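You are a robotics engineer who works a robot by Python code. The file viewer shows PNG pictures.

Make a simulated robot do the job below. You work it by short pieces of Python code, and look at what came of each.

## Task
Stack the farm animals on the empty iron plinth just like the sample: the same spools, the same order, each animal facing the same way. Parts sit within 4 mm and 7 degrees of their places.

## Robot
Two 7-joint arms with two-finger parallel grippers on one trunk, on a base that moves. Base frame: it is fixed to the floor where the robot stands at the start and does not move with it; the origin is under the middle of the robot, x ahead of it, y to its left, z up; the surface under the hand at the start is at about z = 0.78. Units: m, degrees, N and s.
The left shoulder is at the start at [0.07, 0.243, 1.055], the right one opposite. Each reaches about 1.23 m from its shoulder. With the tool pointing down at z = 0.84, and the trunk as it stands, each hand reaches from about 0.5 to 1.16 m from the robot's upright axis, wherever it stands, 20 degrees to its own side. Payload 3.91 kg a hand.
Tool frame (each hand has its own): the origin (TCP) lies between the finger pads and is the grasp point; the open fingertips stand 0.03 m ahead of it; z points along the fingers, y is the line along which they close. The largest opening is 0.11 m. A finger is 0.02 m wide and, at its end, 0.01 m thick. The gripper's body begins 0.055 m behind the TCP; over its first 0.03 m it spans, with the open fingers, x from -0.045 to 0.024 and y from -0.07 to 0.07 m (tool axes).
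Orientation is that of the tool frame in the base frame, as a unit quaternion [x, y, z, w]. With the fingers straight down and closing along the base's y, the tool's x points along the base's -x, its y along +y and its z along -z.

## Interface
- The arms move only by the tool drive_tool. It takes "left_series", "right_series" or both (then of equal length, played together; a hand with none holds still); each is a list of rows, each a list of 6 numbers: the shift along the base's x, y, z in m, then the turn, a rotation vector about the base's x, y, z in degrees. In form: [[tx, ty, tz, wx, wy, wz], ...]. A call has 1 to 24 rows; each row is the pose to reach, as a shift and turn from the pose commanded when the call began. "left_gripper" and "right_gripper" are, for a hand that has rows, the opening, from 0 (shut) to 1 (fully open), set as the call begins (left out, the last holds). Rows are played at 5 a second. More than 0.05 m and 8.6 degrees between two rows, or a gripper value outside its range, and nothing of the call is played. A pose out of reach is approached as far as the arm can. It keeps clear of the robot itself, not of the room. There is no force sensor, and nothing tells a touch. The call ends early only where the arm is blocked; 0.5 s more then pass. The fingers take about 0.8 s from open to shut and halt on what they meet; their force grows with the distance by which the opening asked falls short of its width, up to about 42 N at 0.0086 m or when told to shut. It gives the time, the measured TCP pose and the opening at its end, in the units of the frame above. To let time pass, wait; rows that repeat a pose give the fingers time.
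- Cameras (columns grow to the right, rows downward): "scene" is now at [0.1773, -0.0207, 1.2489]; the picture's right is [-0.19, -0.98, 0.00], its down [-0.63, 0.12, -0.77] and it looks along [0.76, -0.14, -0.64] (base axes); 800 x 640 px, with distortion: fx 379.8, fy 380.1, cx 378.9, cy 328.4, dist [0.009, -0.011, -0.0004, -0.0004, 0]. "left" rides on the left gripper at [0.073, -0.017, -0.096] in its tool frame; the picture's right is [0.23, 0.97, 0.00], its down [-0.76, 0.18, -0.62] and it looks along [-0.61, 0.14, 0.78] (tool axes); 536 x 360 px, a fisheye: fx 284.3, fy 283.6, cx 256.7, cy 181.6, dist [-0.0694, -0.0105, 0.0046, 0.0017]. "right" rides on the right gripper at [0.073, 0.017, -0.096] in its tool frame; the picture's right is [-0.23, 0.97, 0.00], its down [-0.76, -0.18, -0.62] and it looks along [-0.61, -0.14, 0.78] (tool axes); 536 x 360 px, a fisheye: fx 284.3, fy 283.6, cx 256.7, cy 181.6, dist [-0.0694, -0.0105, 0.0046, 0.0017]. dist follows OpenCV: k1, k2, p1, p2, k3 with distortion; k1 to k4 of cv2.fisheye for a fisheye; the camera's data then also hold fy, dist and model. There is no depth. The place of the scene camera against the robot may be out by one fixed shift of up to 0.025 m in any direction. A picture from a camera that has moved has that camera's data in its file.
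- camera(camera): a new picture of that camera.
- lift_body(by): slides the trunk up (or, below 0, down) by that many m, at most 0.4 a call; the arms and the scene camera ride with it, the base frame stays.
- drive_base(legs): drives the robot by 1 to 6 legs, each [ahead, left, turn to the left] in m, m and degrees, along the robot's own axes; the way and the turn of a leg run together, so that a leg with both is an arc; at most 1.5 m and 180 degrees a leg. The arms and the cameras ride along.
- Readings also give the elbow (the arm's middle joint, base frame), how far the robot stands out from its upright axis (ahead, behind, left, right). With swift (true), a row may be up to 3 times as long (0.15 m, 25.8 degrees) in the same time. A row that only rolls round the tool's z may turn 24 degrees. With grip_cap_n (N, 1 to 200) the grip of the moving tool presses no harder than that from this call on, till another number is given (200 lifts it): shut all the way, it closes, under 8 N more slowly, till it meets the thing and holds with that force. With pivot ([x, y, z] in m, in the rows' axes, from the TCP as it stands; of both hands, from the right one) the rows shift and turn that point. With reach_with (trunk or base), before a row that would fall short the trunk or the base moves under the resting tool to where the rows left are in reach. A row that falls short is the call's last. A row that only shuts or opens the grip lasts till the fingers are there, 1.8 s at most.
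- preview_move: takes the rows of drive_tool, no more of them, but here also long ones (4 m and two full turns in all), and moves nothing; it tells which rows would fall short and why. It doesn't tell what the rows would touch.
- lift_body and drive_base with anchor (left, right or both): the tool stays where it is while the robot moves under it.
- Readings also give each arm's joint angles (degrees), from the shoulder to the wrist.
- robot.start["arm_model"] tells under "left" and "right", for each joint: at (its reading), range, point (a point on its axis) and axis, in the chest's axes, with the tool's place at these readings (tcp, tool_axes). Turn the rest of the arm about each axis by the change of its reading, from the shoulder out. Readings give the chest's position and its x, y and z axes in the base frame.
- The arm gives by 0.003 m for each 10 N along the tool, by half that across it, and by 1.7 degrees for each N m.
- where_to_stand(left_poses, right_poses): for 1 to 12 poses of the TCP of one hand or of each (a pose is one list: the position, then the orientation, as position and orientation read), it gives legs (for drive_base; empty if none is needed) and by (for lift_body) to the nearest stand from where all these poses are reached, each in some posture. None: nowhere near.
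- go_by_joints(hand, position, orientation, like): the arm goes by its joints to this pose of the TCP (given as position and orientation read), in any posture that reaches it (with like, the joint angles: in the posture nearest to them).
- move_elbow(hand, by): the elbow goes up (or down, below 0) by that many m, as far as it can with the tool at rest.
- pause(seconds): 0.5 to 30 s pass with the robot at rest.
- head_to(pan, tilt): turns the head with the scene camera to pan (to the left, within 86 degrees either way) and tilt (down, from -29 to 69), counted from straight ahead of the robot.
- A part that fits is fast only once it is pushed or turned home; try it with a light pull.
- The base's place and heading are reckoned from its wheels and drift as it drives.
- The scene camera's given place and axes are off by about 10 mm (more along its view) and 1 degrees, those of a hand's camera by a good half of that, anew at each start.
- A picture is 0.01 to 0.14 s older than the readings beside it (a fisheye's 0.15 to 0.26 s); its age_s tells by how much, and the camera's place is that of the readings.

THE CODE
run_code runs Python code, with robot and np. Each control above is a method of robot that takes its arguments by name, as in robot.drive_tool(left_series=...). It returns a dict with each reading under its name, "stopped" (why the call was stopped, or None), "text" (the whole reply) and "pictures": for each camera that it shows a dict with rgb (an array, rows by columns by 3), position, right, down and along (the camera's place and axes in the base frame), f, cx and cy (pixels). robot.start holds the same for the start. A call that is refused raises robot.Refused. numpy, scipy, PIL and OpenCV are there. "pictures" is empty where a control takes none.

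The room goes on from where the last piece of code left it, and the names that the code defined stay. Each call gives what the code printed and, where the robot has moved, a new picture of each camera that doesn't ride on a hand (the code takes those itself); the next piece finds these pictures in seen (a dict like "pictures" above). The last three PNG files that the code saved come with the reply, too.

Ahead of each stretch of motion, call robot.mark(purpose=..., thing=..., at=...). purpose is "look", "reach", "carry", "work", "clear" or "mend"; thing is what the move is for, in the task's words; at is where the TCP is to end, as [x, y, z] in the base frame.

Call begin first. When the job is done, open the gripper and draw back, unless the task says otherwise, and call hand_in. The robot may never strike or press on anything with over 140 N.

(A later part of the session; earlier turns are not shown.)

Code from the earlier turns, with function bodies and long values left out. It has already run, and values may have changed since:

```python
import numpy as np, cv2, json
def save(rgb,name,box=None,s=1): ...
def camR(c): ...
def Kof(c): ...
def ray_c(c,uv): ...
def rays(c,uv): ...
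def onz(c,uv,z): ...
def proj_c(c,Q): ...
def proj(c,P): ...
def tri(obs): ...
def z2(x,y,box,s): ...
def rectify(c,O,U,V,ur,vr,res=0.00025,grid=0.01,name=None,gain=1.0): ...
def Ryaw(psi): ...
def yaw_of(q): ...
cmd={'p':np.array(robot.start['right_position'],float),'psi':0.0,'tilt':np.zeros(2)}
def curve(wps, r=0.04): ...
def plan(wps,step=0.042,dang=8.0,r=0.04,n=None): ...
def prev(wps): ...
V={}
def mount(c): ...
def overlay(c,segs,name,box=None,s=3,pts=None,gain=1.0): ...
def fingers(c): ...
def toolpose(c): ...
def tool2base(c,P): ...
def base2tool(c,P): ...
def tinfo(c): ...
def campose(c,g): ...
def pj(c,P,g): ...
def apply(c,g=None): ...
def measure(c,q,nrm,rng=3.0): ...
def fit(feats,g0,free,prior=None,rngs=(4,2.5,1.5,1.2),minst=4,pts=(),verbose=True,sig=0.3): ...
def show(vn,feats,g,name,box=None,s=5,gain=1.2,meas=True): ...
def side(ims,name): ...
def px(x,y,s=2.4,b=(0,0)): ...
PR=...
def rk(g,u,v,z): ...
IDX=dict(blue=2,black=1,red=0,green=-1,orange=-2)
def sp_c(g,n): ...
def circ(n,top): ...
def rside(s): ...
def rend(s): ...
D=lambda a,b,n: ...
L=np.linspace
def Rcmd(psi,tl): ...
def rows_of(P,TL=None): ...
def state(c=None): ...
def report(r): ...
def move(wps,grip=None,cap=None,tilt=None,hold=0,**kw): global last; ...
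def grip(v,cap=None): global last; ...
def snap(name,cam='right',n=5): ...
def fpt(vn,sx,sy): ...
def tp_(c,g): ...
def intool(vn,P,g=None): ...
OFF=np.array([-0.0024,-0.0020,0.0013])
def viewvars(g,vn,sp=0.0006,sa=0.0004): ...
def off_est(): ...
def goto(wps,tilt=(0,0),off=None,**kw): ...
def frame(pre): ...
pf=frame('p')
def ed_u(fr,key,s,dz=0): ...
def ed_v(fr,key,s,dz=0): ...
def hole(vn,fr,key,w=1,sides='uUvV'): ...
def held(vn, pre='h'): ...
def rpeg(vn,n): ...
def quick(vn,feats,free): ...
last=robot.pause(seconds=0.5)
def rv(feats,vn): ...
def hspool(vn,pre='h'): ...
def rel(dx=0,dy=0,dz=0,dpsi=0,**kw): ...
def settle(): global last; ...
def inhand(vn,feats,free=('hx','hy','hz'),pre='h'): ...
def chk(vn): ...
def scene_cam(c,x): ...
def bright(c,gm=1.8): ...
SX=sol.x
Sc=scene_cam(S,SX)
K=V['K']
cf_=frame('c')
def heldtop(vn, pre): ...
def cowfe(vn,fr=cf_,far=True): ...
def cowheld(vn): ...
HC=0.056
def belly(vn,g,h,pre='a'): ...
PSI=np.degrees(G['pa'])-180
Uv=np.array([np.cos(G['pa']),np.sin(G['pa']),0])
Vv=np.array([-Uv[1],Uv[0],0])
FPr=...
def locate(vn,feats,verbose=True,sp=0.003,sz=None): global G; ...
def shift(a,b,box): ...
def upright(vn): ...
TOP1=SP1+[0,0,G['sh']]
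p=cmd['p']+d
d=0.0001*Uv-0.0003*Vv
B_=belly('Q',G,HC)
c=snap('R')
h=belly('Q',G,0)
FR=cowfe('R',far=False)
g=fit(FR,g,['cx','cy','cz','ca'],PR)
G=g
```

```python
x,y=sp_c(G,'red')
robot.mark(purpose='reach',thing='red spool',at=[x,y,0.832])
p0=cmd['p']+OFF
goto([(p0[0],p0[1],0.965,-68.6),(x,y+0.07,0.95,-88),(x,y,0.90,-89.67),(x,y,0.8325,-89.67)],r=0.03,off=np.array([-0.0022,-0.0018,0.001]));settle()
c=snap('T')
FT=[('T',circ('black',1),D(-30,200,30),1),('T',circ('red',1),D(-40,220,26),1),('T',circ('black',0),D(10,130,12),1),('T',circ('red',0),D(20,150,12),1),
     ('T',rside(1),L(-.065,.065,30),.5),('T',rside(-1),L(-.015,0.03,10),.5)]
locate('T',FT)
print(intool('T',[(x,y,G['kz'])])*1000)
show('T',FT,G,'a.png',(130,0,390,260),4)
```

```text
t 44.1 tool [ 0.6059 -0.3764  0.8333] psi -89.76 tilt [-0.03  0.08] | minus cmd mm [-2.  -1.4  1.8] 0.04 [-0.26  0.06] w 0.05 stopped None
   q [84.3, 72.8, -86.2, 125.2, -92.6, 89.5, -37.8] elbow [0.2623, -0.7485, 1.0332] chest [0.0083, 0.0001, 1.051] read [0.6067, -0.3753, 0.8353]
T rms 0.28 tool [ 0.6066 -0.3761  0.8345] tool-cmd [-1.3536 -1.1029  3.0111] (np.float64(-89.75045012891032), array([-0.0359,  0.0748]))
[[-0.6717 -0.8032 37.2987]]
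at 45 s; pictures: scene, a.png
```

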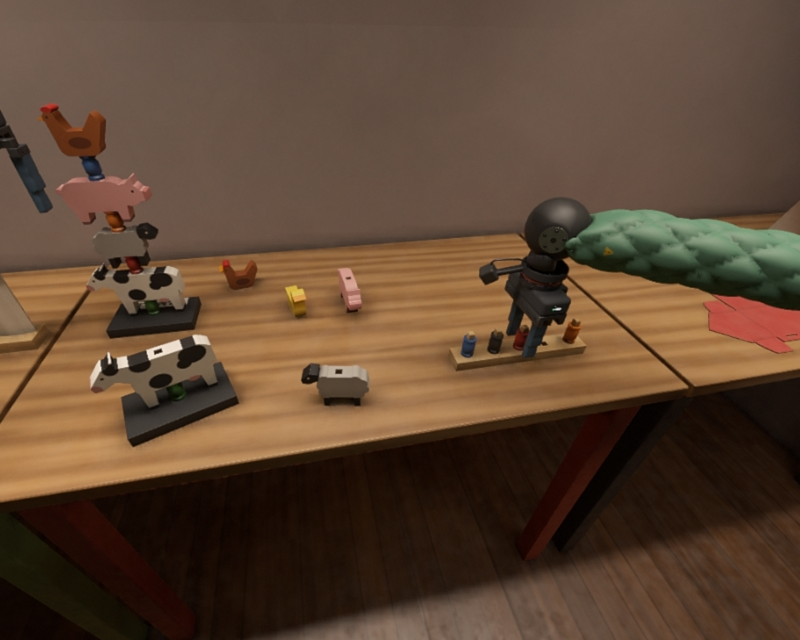

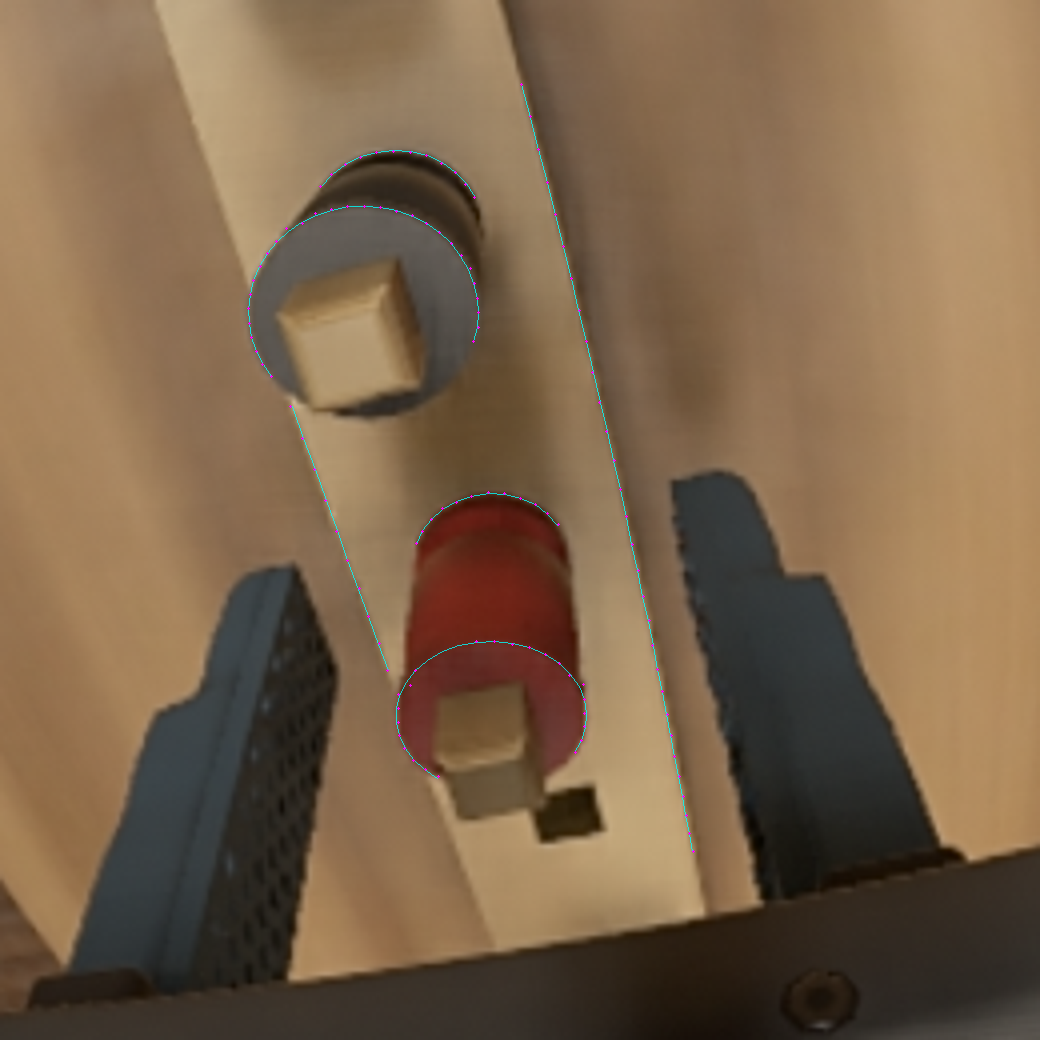

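```python
q=intool('T',[(x,y,G['kz'])])[0]
grip(0);c=snap('T2')
G.update(hx=q[0],hy=-0.0002,hz=q[2],ha=0.,hb=upright('T'))
robot.mark(purpose='carry',thing='red spool',at=[0.5928,0.1987,0.927])
tgt=np.array([0.5931,0.198])-G['hx']*Uv[:2]+G['hy']*Vv[:2]
p0=cmd['p']+OFF
goto([(p0[0],p0[1],0.90,-89.7),(0.603,-0.22,0.975,-84),(tgt[0],tgt[1],0.985,PSI),(tgt[0],tgt[1],0.953,PSI)],r=0.03,off=np.array([-0.0025,-0.002,0.002]));settle()
c=snap('U');save(c['rgb'],'a.png',s=2.4)
```

```text
t 45.6 tool [ 0.6063 -0.3758  0.835 ] psi -89.66 tilt [0.38 0.12] | minus cmd mm [-1.6 -0.8  3.5] 0.14 [0.15 0.11] w 0.0208 stopped None
   q [84.2, 72.9, -86.1, 125.2, -92.4, 89.2, -38.0] elbow [0.2651, -0.7491, 1.0339] chest [0.0084, 0.0001, 1.051] read [0.6066, -0.3752, 0.835]
t 50.3 tool [0.5946 0.1991 0.9523] psi -68.76 tilt [-0.18  0.17] | minus cmd mm [-0.9 -1.6  1.3] -0.06 [-0.02  0.28] w 0.0208 stopped None
   q [96.2, 10.2, -85.0, 106.5, -82.9, 94.1, -14.4] elbow [0.6062, -0.3054, 1.1126] chest [0.0109, 0.004, 1.0488] read [0.594, 0.2003, 0.9541]
at 51 s; pictures: scene, a.png
```

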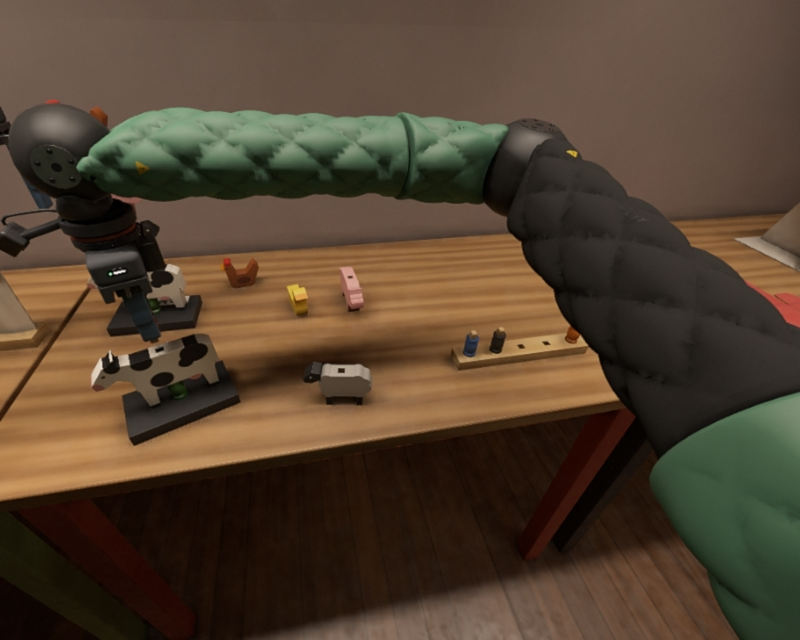

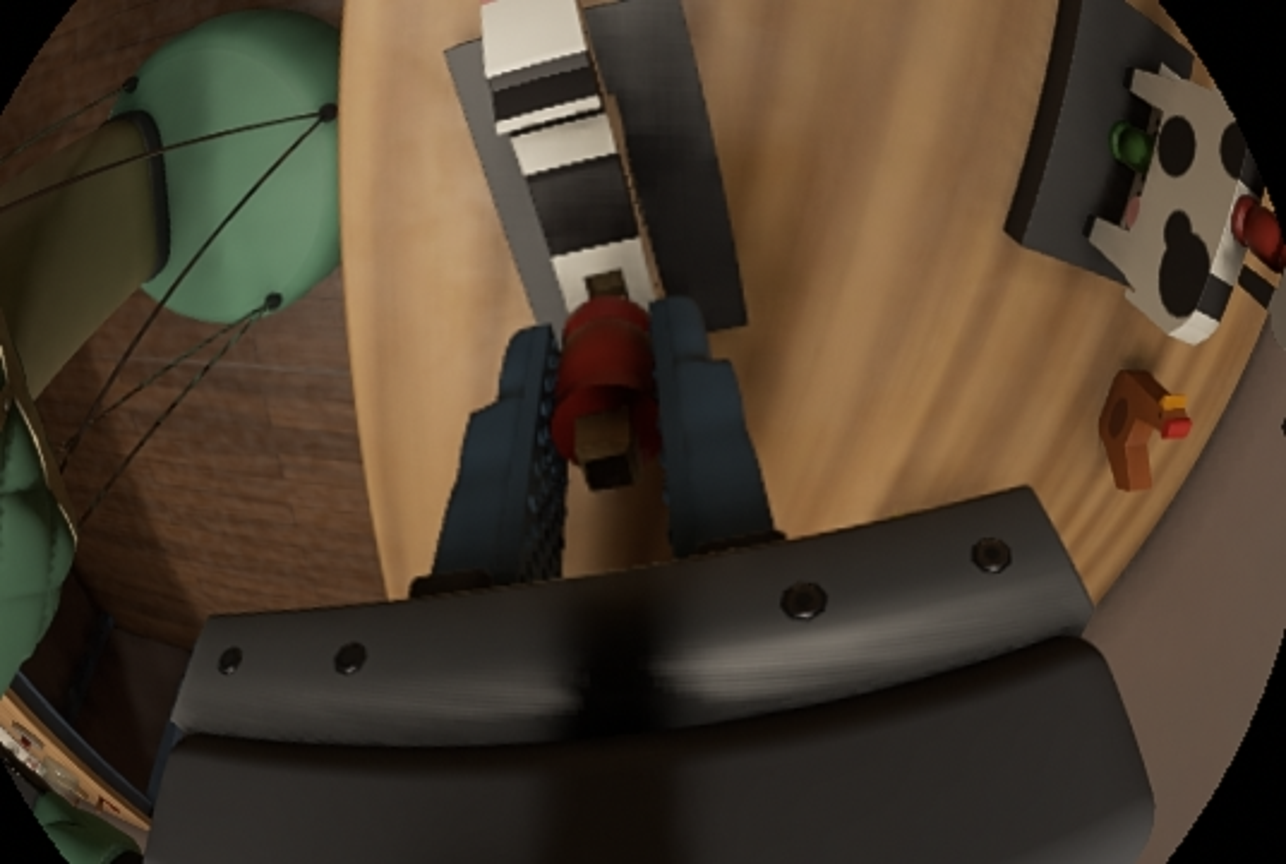

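```python
FPu=[('U',ed_u(pf,'pw',-1),L(-.07,.07,30),.7),('U',ed_u(pf,'pw',1),L(-.05,.07,30),.7),('U',ed_v(pf,'pl',1),L(-.025,-.005,6),.4),('U',ed_v(pf,'pl',1),L(.036,.043,4),.4),('U',ed_v(pf,'pl',-1),L(-.043,-.03,5),.7)]
FPR=[('R',ed_u(pf,'pw',-1),L(-.01,.07,24),.7),('R',ed_u(pf,'pw',1),L(.064,.072,4),.7),('R',ed_v(pf,'pl',1),L(-.025,-.005,6),.4),('R',ed_v(pf,'pl',-1),L(-.028,-.015,5),.7),('R',ed_u(pf,'pw',1),L(-.07,-.05,4),.5)]
V['R'].pop('sm',None)
g=dict(G);VU=viewvars(g,'U',sp=0.002);VR=viewvars(g,'R',sp=0.002)
t=L(-.009,.009,9)
FU=hole('U',cf_,'ch',sides='uUV')+[('U',ed_u(cf_,'cw',1),L(-.003,.03,16),1),('U',ed_u(cf_,'cw',-1),L(-.003,.011,8),1),('U',ed_v(cf_,'cp1',1),t,1)]
FU[0]=FU[0][:2]+(L(-.001,.004,6),1);FU[1]=FU[1][:2]+(L(-.001,.004,6),1)
FR=hole('R',cf_,'ch')+[('R',ed_u(cf_,'cw',1),L(-.025,.011,18),1),('R',ed_u(cf_,'cw',-1),L(-.025,.011,18),1),('R',ed_v(cf_,'cp1',1),t,1)]
PR['cw']=(0.012,0.0003)
g=fit(FPu+FPR+FU+FR,g,VU+VR+['cx','cy','cz','ca','cw','ch','cp1'],PR);G=g
for v in 'RU': print(v,(tp_(V[v],g)[0]-V[v]['cmd'][:3])*1000)
show('U',FPu+FU+hspool('U'),G,'a.png')
g=inhand('U',hspool('U'),('hx','hy'));G=g
tip=held('U')(G,0,0,0.011)[0];Hh=cf_(G,0,0)[0];print(Hh,'diff',(Hh-tip)*1000,(Hh-tip)@Uv*1000,(Hh-tip)@Vv*1000,np.degrees(G['ca'])-180)
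```

```text
n 235 rms 0.31 med 0.128
U_x -0.38±0.09; U_y -0.03±0.20; U_z 0.82±0.28; U_a -0.01±0.40; U_b -0.09±0.38; U_c -0.10±0.38; R_x 0.36±0.08; R_y -0.86±0.19; R_z -0.00±0.25; R_a -0.09±0.39; R_b 0.05±0.38; R_c -0.04±0.39; cx 593.40±0.11; cy 197.50±0.51; cz 889.52±0.77; ca 1950.45±2.09; cw 11.91±0.08; ch 5.29±0.04; cp1 13.09±0.11
R [-2.0781 -2.2961  1.6825]
U [-1.4026 -1.4563  2.0392]
U in hand {'hx': -0.58, 'hy': -0.52} rms 0.41
[0.5934 0.1975 0.8895] diff [ -0.3144  -0.8448 -15.2254] -0.6714198232093497 0.6014296849993411 -68.24725796447012
at 51 s; pictures: a.png
```

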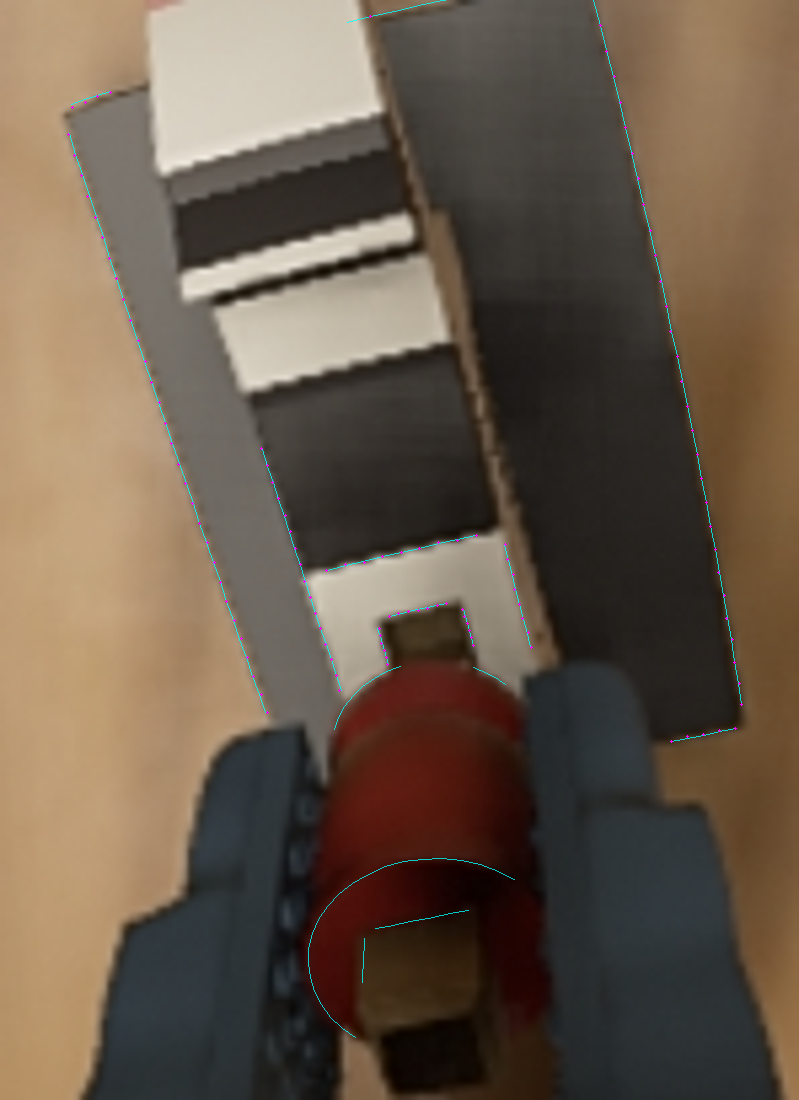

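```python
def zerr():
    return ((state()[0][2]+last['right_position'][2])/2-cmd['p'][2])*1000
def insert(dxy,gap,depth,dpsi=0,first=0.005,press=0.002,z0=2.0):
    p=cmd['p']+[dxy[0],dxy[1],0];ps=cmd['psi']+dpsi
    move([np.r_[p+[0,0,-gap*0.55],ps],np.r_[p+[0,0,-gap-first],ps]],n=5,r=0.002)
    e=zerr();print('z error after the first part %.1f'%e)
    if e>z0+2.2: print('seems to stand on the rim');return False
    rel(0,0,-(depth-first)-press,n=3);print('z error at the end %.1f'%zerr());return True
ok=insert((-0.0003,-0.0007),0.0152,0.011,dpsi=0.4);settle()
c=snap('W');locate('W',[f for f in FPu]);g=inhand('W',hspool('W'),('hz',))
foot=held('W')(G,0,0,0)[0];print('diff',(Hh-foot)*1000)
show('W',rv(FPu,'W')+hspool('W'),G,'a.png')
```

```text
t 52.2 tool [0.593  0.1985 0.9336] psi -68.27 tilt [-0.19  0.14] | minus cmd mm [-2.2 -1.5  2.8] 0.03 [-0.04  0.25] w 0.0208 stopped None
   q [95.0, 10.4, -86.1, 107.0, -84.3, 93.2, -14.7] elbow [0.6056, -0.3015, 1.0988] chest [0.0109, 0.004, 1.0488] read [0.5934, 0.1987, 0.9333]
z error after the first part 2.7
t 53.0 tool [0.5932 0.1987 0.9263] psi -68.27 tilt [-0.22  0.11] | minus cmd mm [-2.1 -1.3  3.5] 0.03 [-0.07  0.22] w 0.0208 stopped None
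   q [94.6, 10.4, -86.4, 107.2, -84.9, 92.9, -14.6] elbow [0.6052, -0.3051, 1.0947] chest [0.0109, 0.0041, 1.0489] read [0.5935, 0.1985, 0.927]
z error at the end 3.8
W rms 0.27 tool [0.5928 0.1986 0.9258] tool-cmd [-2.4439 -1.4259  2.9823] (np.float64(-68.26975198267145), array([-0.2065,  0.1006]))
W in hand {'hz': 37.33} rms 0.36
diff [ 0.9281 -0.1998  1.032 ]
at 54 s; pictures: scene, a.png
```

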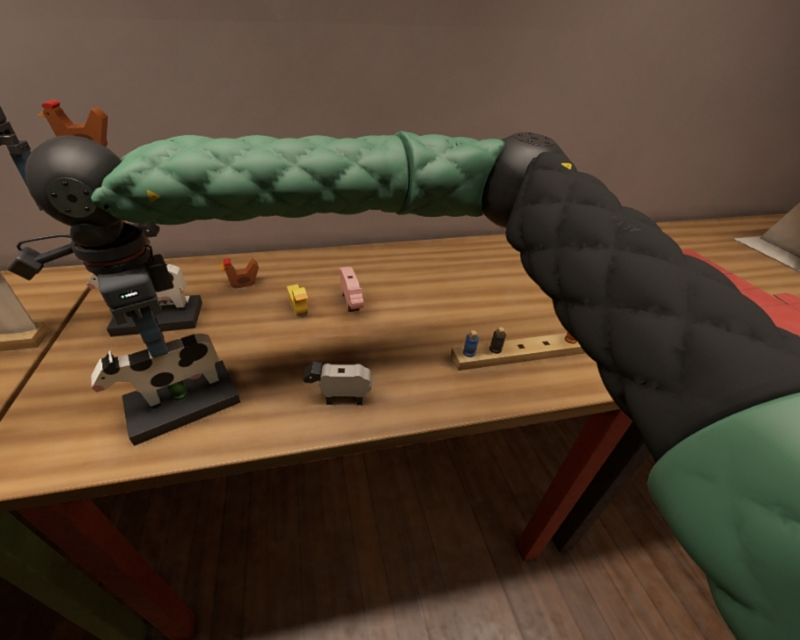

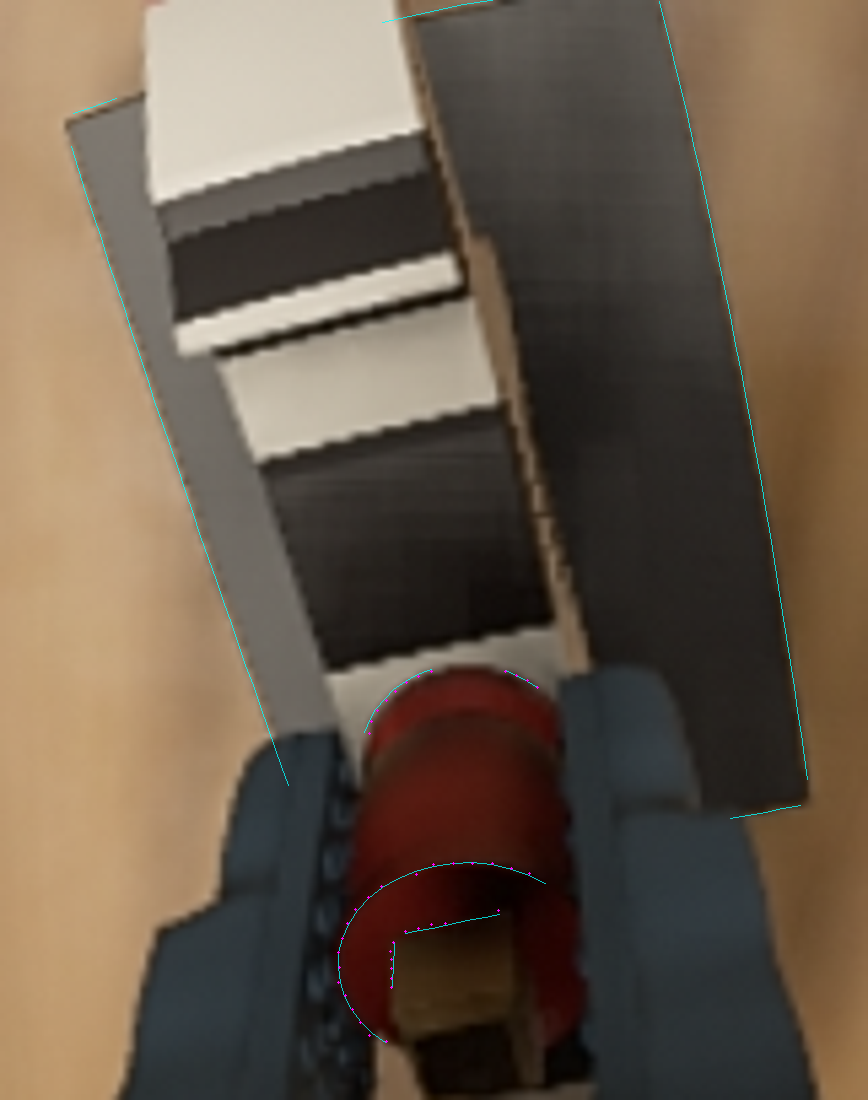

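```python
robot.mark(purpose='clear',thing='red spool',at=[0.5928,0.1986,0.926])
grip(0.45);settle()
c=snap('X');locate('X',[('X',ed_u(pf,'pw',-1),L(0.0,.07,24),.7),('X',ed_u(pf,'pw',1),L(-.03,.07,24),.7),('X',ed_v(pf,'pl',1),L(-.025,-.012,6),.4),('X',ed_v(pf,'pl',1),L(.038,.043,4),.4)],sz=0.001)
bright(c);g=dict(G);g['hz']=tp_(c,G)[0][2]-foot[2]
g=fit(hspool('X'),g,['hx','hy'],PR,rngs=(2.5,1.5,1.2));SP2=held('X')(g,0,0,0)[0];print('spool foot',SP2,foot)
show('X',hspool('X'),g,'a.png',(150,20,360,230),5,gain=1.7)
r=prev([np.array(w)-np.r_[OFF,0] for w in [(0.593,0.198,0.995,-60),(0.57,0.05,0.98,20),(0.555,-0.056,0.92,79.7),(0.557,-0.0464,0.838,79.7)]])
```

```text
t 54.3 tool [0.5921 0.198  0.9242] psi -68.43 tilt [-0.22  0.12] | minus cmd mm [-3.1 -2.   1.4] -0.13 [-0.07  0.23] w 0.0497 stopped None
   q [94.5, 10.5, -86.5, 107.3, -84.9, 92.8, -14.6] elbow [0.6063, -0.3038, 1.0939] chest [0.0109, 0.0041, 1.0488] read [0.5928, 0.1989, 0.9254]
X rms 0.15 tool [0.5922 0.198  0.9241] tool-cmd [-3.0194 -2.0185  1.2579] (np.float64(-68.42506199062986), array([-0.2276,  0.1237]))
n 46 rms 0.384 med 0.231
hx -0.46±0.04; hy 0.21±0.04
spool foot [0.5925 0.1975 0.8885] [0.5925 0.1977 0.8885]
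every row is in reach
at 55 s; pictures: scene, a.png
```

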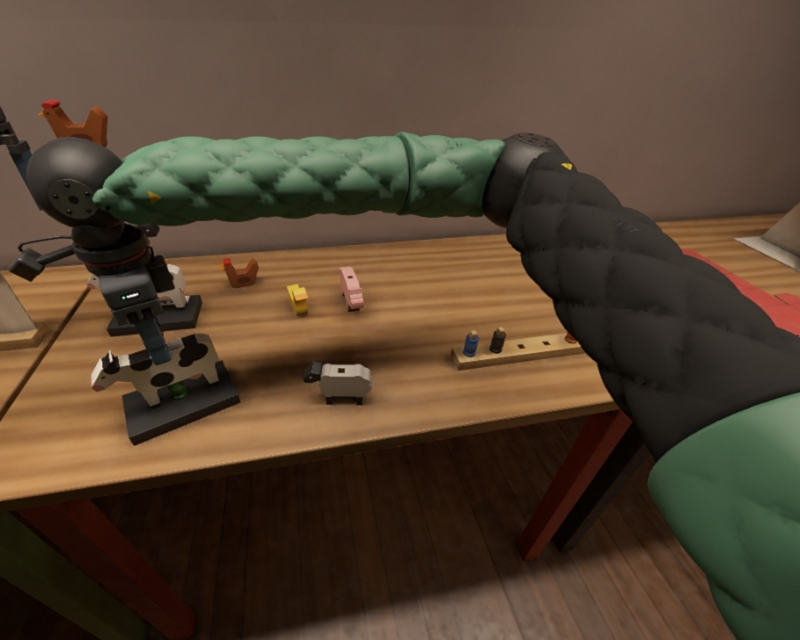

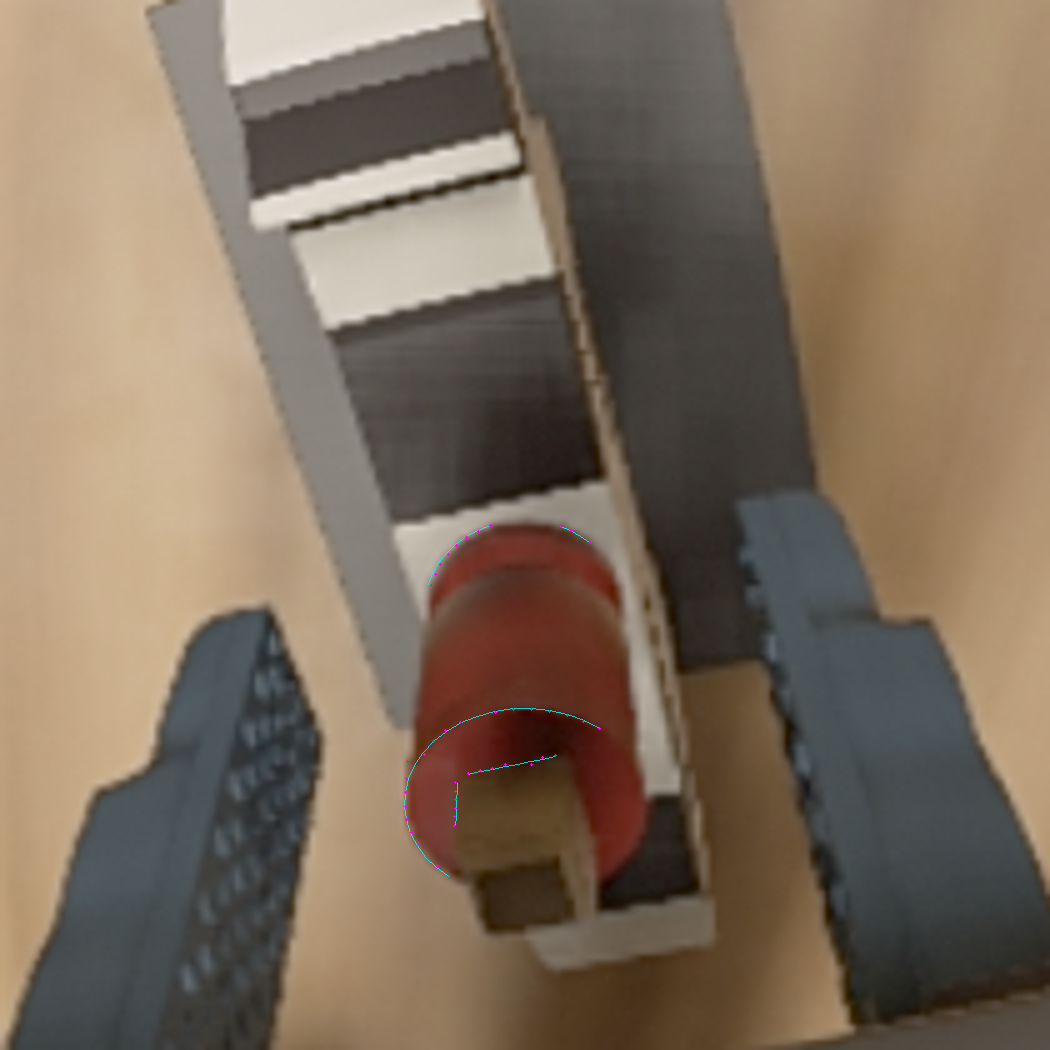

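```python
robot.mark(purpose='reach',thing='sheep',at=[0.557,-0.0464,0.838])
goto([(0.5922,0.198,0.995,-62),(0.57,0.04,0.985,25),(0.5555,-0.056,0.92,79.7)],r=0.025,dang=8.1);settle()
c=snap('Y');save(c['rgb'],'a.png',s=2.4)
```

```text
t 59.4 tool [ 0.5554 -0.0547  0.9205] psi 80.26 tilt [ 0.23 -0.01] | minus cmd mm [-2.5 -0.7  1.8] 0.43 [0.16 0.23] w 0.0497 stopped None
   q [88.8, 38.7, -80.2, 129.2, -85.6, 97.3, -169.5] elbow [0.5126, -0.55, 1.0484] chest [0.0095, 0.0022, 1.0496] read [0.5557, -0.0546, 0.9214]
at 60 s; pictures: scene, a.png
```

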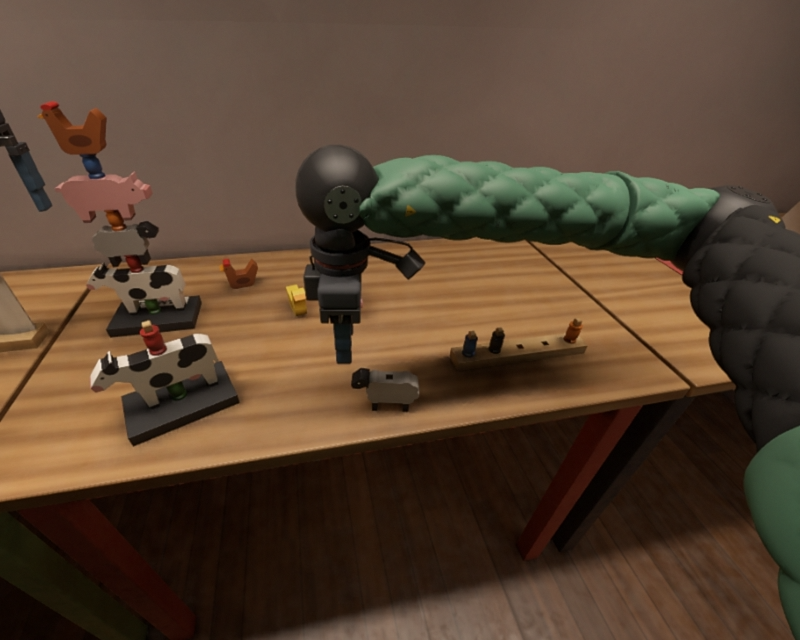

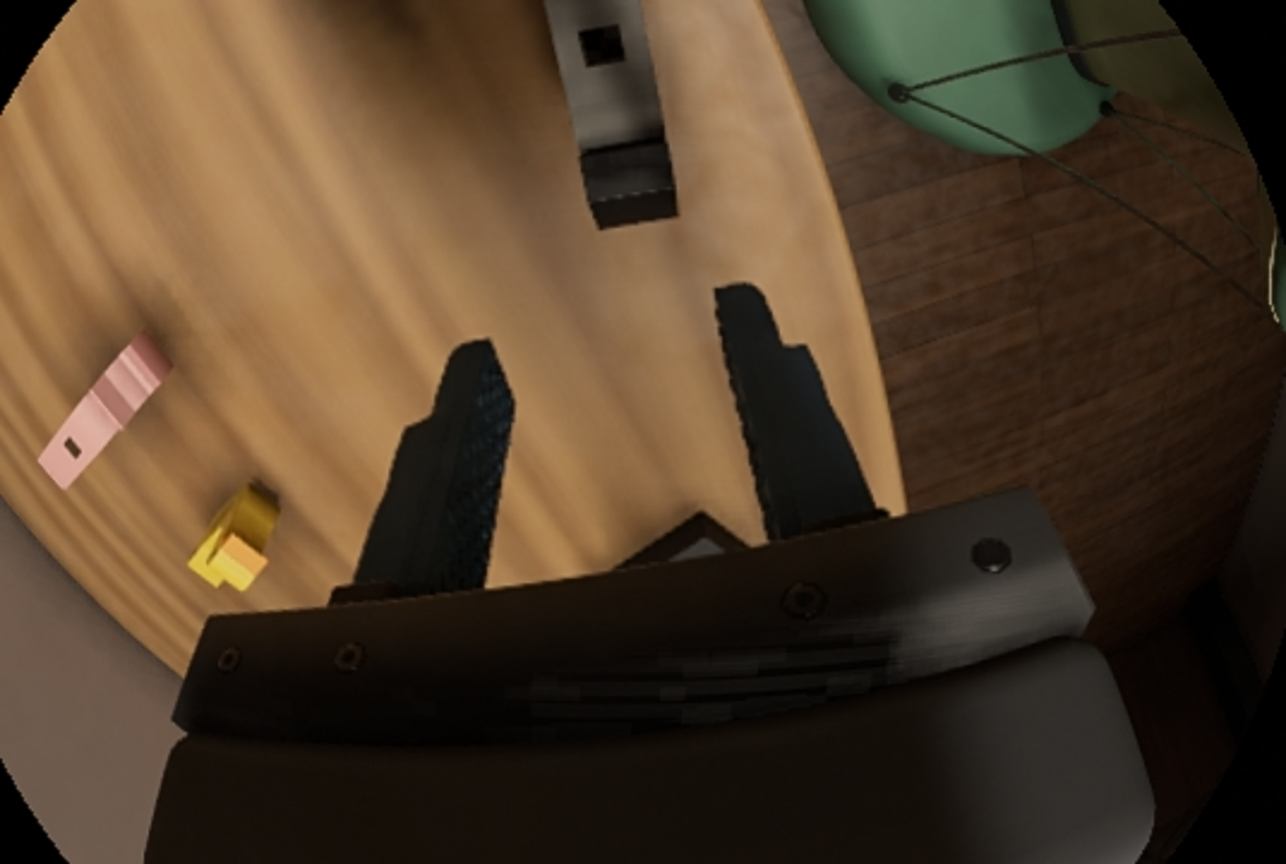

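```python
Y=V['Y'];g=dict(G);VY=viewvars(g,'Y');apply(Y,g)
SY=scene_cam(snap('SY','scene',6),SX)
save(SY['rgb'],'b.png',(330,350,440,425),9)
ZS=0.8432
Q=onz(Y,[px(602,45),px(545,2),px(640,2),px(580,152),px(664,140)],ZS);print(Q)
print('pig hole',tri([(Sc,z2(720,171,(205,245),5)),(K,px(1025,51)),(Y,px(72,447))]),proj(Y,[0.8161,-0.0954,0.8459])*2.4)
print('plinth corner',proj(Y,pf(G,-.075,-.045))*2.4, proj(Y,pf(G,-.075,.045))*2.4)
sf_=frame('s')
d=(Q[1]+Q[2])/2-(Q[3]+Q[4])/2
g.update(sx=Q[0,0],sy=Q[0,1],sz=ZS,sa=np.arctan2(d[1],d[0]),sw=0.012,sq=0.0054)
FY=hole('Y',sf_,'sq')+[('Y',ed_u(sf_,'sw',1),L(-.02,.009,18),1),('Y',ed_u(sf_,'sw',-1),L(-.02,.009,18),1)]
bright(Y)
g=fit(FY,g,['sx','sy','sa','sw','sq'],PR);print(np.degrees(g['sa'])+180);G=g
show('Y',FY,g,'a.png',(200,0,310,105),9,gain=1.8)
print(proj(SY,sf_(G,0,0)))
```

```text
[[ 0.5312 -0.1155  0.8432]
 [ 0.5392 -0.1332  0.8432]
 [ 0.5173 -0.1231  0.8432]
 [ 0.549  -0.0897  0.8432]
 [ 0.527  -0.084   0.8432]]
pig hole (array([ 0.8179, -0.0956,  0.8436]), [array([0.1, 0.4]), array([-0.1, -0.5]), array([-0.6,  0.4])]) [[ 69.1852 449.3009]]
plinth corner [[578.5802 614.4087]] [[704.3081 535.8404]]
n 64 rms 0.193 med 0.137
sx 531.26±0.03; sy -115.40±0.06; sa -1793.21±3.65; sw 11.95±0.03; sq 5.13±0.04
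77.25658865405245
[[388.2753 376.8358]]
at 60 s; pictures: b.png, a.png
```

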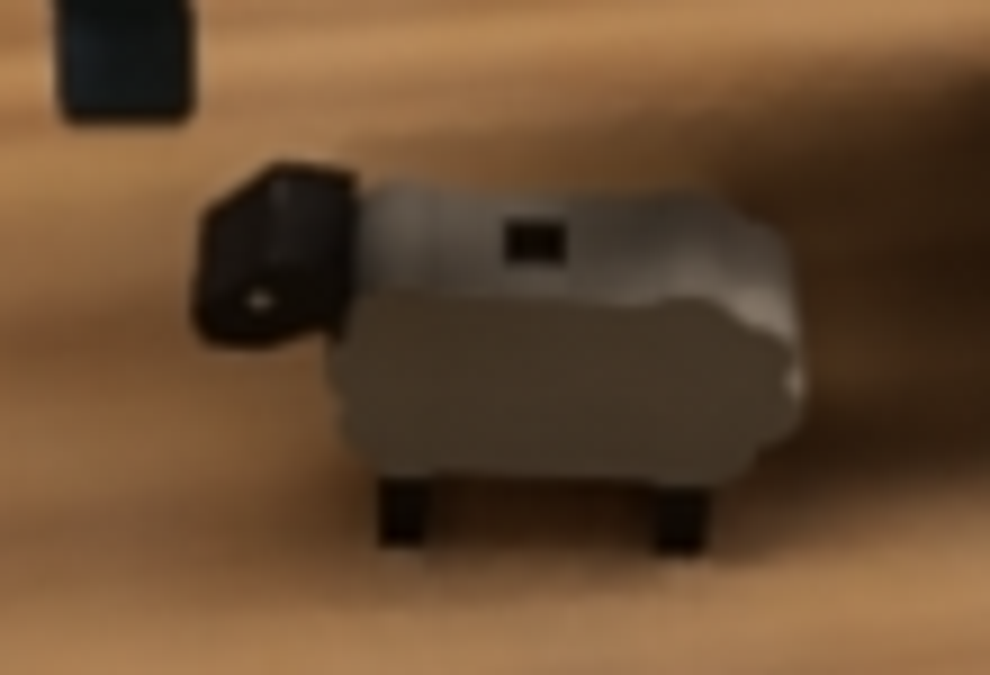

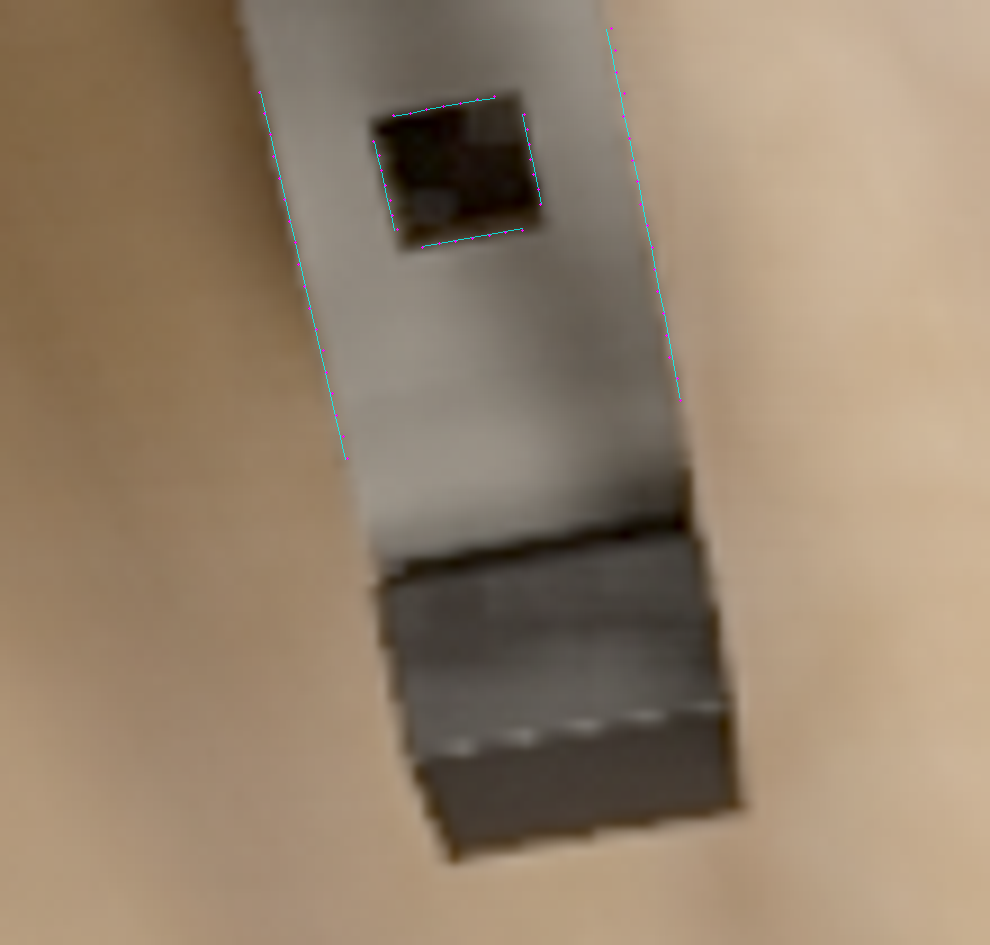

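```python
W_=[(0.5313,-0.1154,0.90,77.3),(0.5313,-0.1154,0.838,77.3)]
o=np.array([-0.0022,-0.0015,0.0018])
r=prev([np.array(w)-np.r_[o,0.3] for w in W_])
if r.get('every row is in reach') is not None or 'every row is in reach' in r['text']:
    robot.mark(purpose='reach',thing='sheep',at=[0.5313,-0.1154,0.838])
    goto(W_,off=o,step=0.03,r=0.02);settle()
    c=snap('Z');save(c['rgb'],'a.png',s=2.4)
```

```text
every row is in reach
t 61.6 tool [ 0.5309 -0.1158  0.8385] psi 77.04 tilt [ 0.09 -0.02] | minus cmd mm [-2.6 -1.9  2.3] 0.02 [0.22 0.19] w 0.0497 stopped None
   q [82.9, 47.2, -84.2, 134.8, -93.6, 93.7, -169.7] elbow [0.4617, -0.6105, 1.003] chest [0.0095, 0.0009, 1.0468] read [0.5323, -0.1163, 0.8388]
at 62 s; pictures: scene, a.png
```

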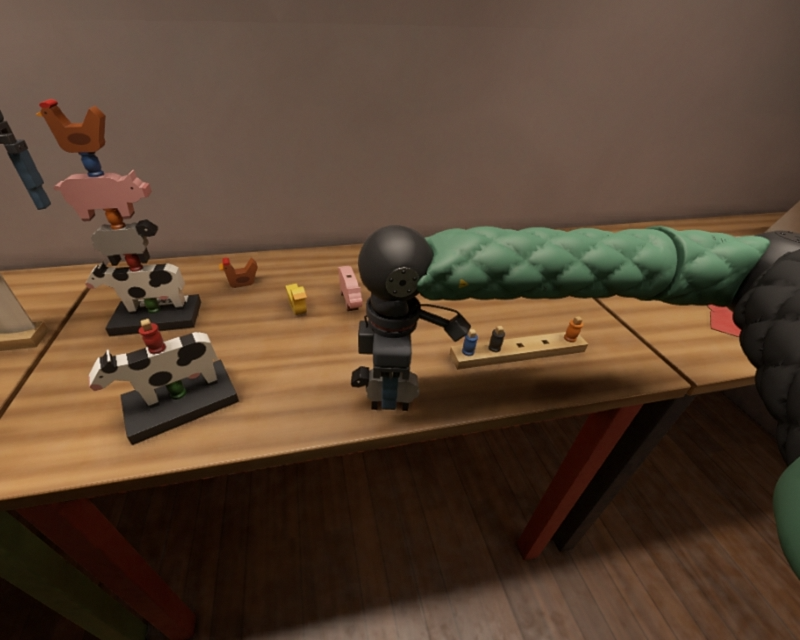

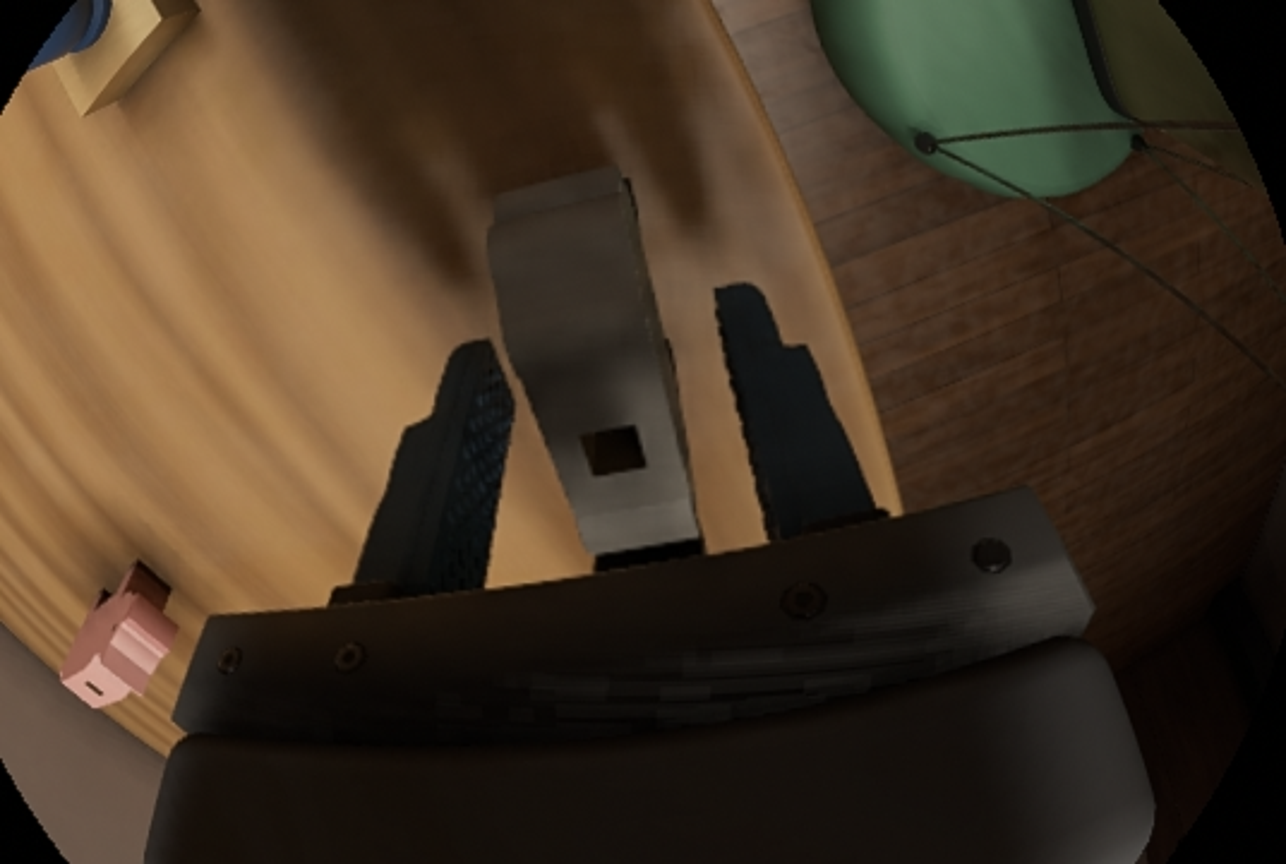

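```python
Z=V['Z'];g=dict(G);VZ=viewvars(g,'Z');Y.pop('sm',None)
def topfe(vn,fr,hk,wk,lo=-.012,hi=.012,right=True):
    return hole(vn,fr,hk)+[(vn,ed_u(fr,wk,1),L(lo,hi,14),1)]+([(vn,ed_u(fr,wk,-1),L(lo,hi,14),1)] if right else [])
FY=topfe('Y',sf_,'sq','sw',-.012,.009);FZ=topfe('Z',sf_,'sq','sw')
g=fit(FY+FZ,g,['sx','sy','sz','sa','sw','sq']+VY+VZ,PR,rngs=(5,3,2,1.5,1.2));print(np.degrees(g['sa'])+180,intool('Z',sf_(g,0,0),g)*1000);G=g
show('Z',FZ,g,'a.png',(200,130,310,240),9,gain=1.8)
q=intool('Z',sf_(g,0,0),g)[0]
if abs(q[1])<0.003:
    grip(0);settle();c=snap('Z2')
    g=dict(G);viewvars(g,'Z2');g.update(ax=q[0],ay=-0.0003,az=q[2],aa=0.,ab=0.)
    FZ2=topfe('Z2',heldtop('Z2','a'),'sq','sw',right=False)
    g=fit(FZ2,g,['ax','ay','aa'],PR);G=g;G['ab']=upright('Z');print('ab',G['ab'])
    show('Z2',FZ2,g,'b.png',(200,130,310,240),9,gain=1.8)
```

```text
n 112 rms 0.161 med 0.101
sx 531.25±0.47; sy -114.97±0.57; sz 843.65±1.23; sa -1795.01±2.99; sw 11.89±0.10; sq 5.27±0.05; Y_x 0.19±0.45; Y_y 0.01±0.51; Y_z -0.54±0.55; Y_a 0.03±0.40; Y_b -0.01±0.40; Y_c 0.00±0.40; Z_x 0.55±0.45; Z_y -0.59±0.51; Z_z -0.23±0.55; Z_a -0.01±0.40; Z_b -0.01±0.40; Z_c -0.01±0.40
77.15353638143607 [[-1.5006  0.2958 -5.0435]]
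t 63.0 tool [ 0.5304 -0.1168  0.8385] psi 77.07 tilt [-0.06 -0.2 ] | minus cmd mm [-3.1 -2.9  2.3] 0.06 [0.07 0.01] w 0.0237 stopped None
   q [82.9, 47.2, -84.2, 134.9, -93.7, 93.8, -169.6] elbow [0.4635, -0.6142, 1.0037] chest [0.0096, 0.0009, 1.0468] read [0.5321, -0.1165, 0.839]
n 42 rms 0.209 med 0.135
ax -1.62±0.05; ay -0.22±0.03; aa 7.19±6.21
ab 0.0018022614516633065
at 64 s; pictures: scene, a.png, b.png
```

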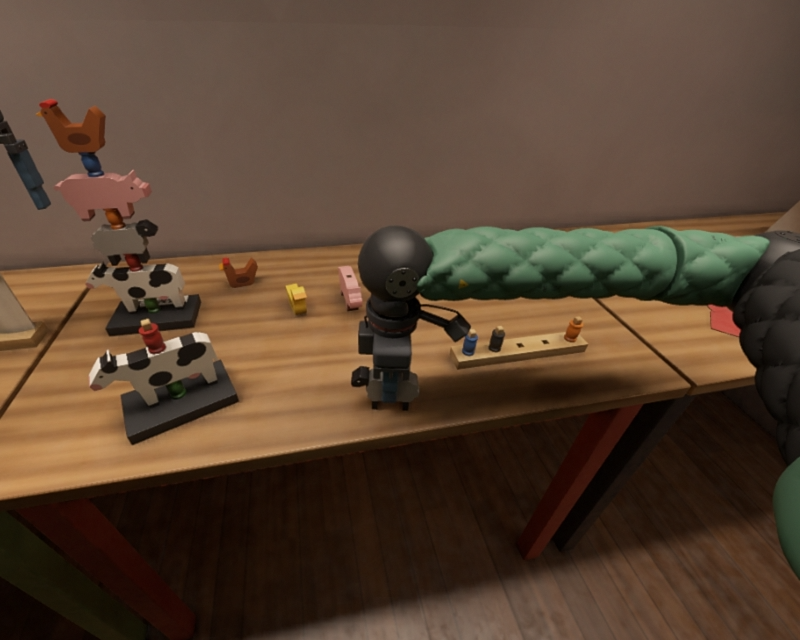

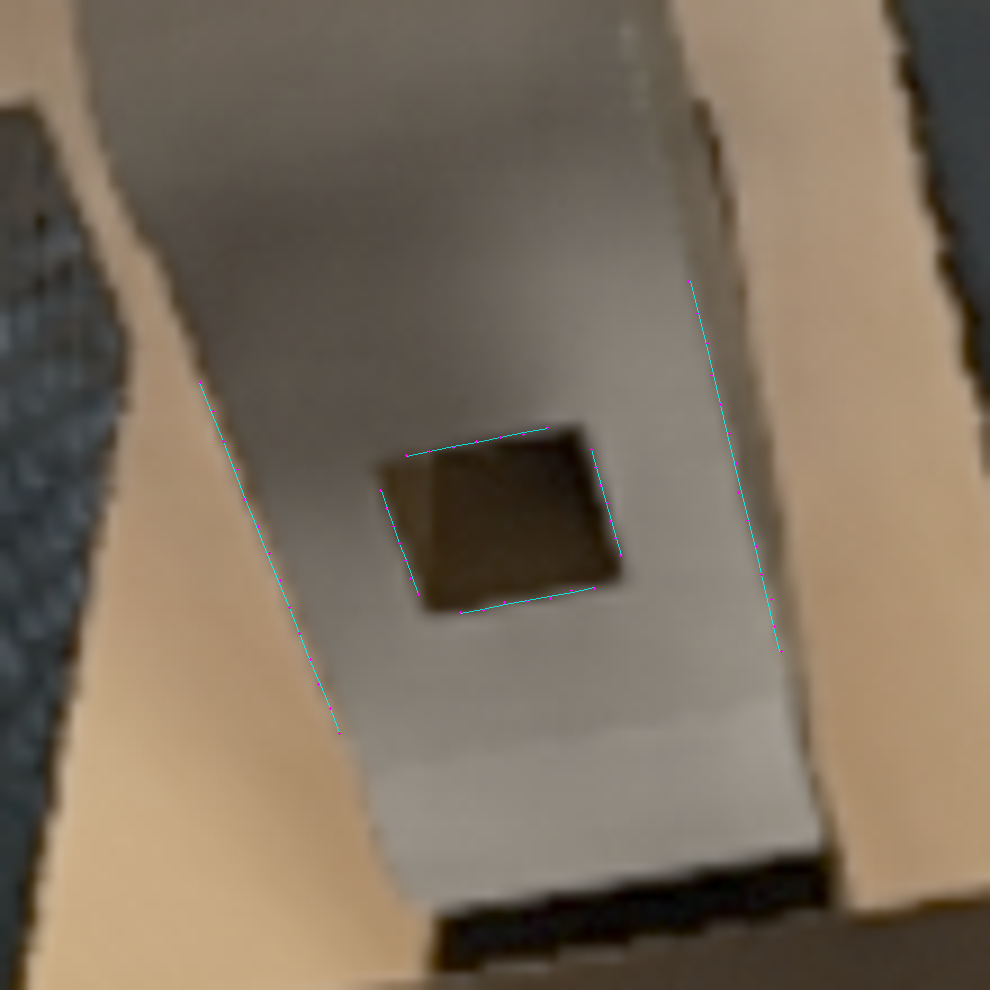

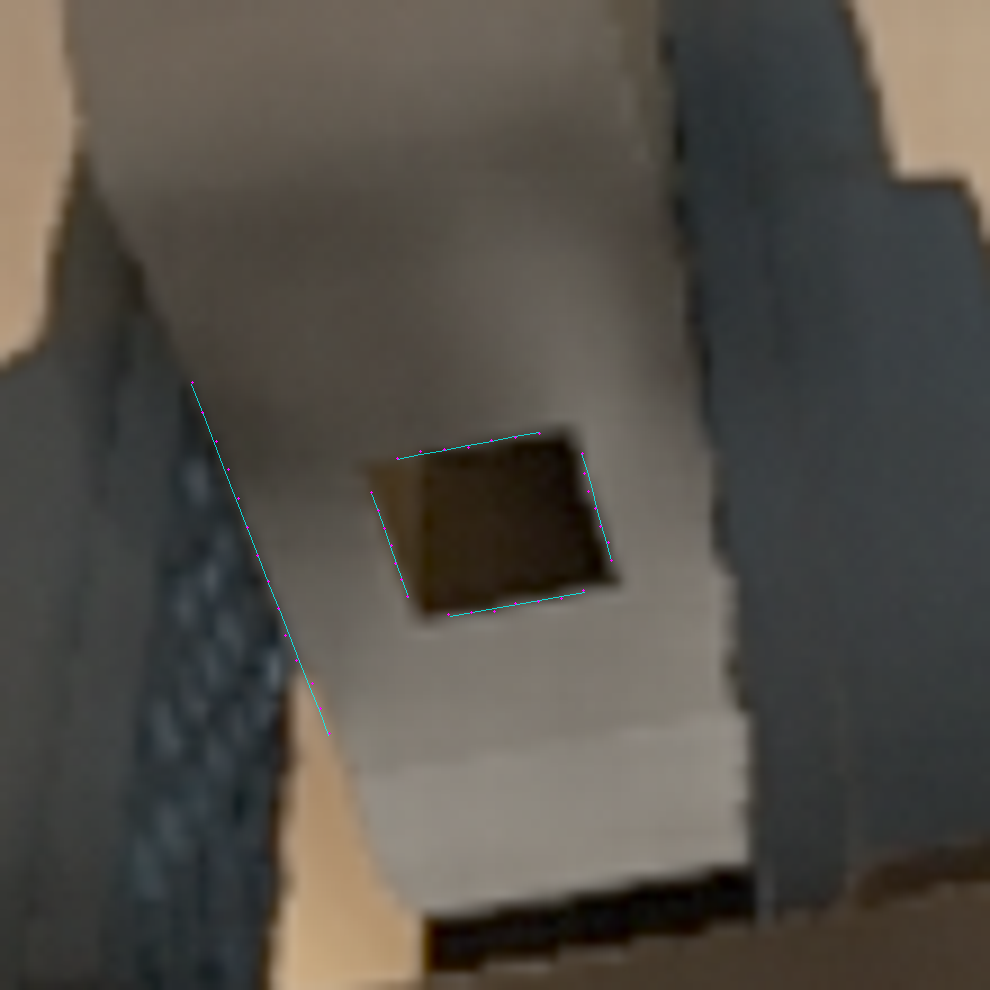

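```python
us=np.array([np.cos(G['sa']),np.sin(G['sa']),0]);vs=np.array([-us[1],us[0],0])
h0=onz(SY,[z2(536,241,(330,350),9)],0.8436)[0]
rectify(SY,h0-0.012*vs,us,[0,0,1],(-0.07,0.06),(-0.075,0.02),res=0.00015,gain=1.7,name='b.png')
HS=0.046
robot.mark(purpose='carry',thing='sheep',at=[0.592,0.199,0.967])
tgt=SP2[:2]-G['ax']*Uv[:2]+G['ay']*Vv[:2];print(tgt)
p0=cmd['p']+o
goto([(p0[0],p0[1],0.89,72),(0.56,0.03,1.015,5),(tgt[0],tgt[1],1.02,PSI+3),(tgt[0],tgt[1],0.989,PSI)],r=0.02,dang=8.1,off=np.array([-0.0022,-0.0016,0.002]));settle()
c=snap('a1');save(c['rgb'],'a.png',s=2.4)
```

```text
[0.5921 0.1991]
t 68.1 tool [0.5914 0.1984 0.9882] psi -68.48 tilt [0.25 0.14] | minus cmd mm [-2.9 -2.3  1.2] 0.13 [0.32 0.13] w 0.0237 stopped None
   q [102.3, 10.7, -87.3, 106.1, -77.5, 91.0, -15.6] elbow [0.5967, -0.3062, 1.1645] chest [0.0107, 0.0031, 1.0486] read [0.5922, 0.1986, 0.9879]
at 69 s; pictures: scene, b.png, a.png
```

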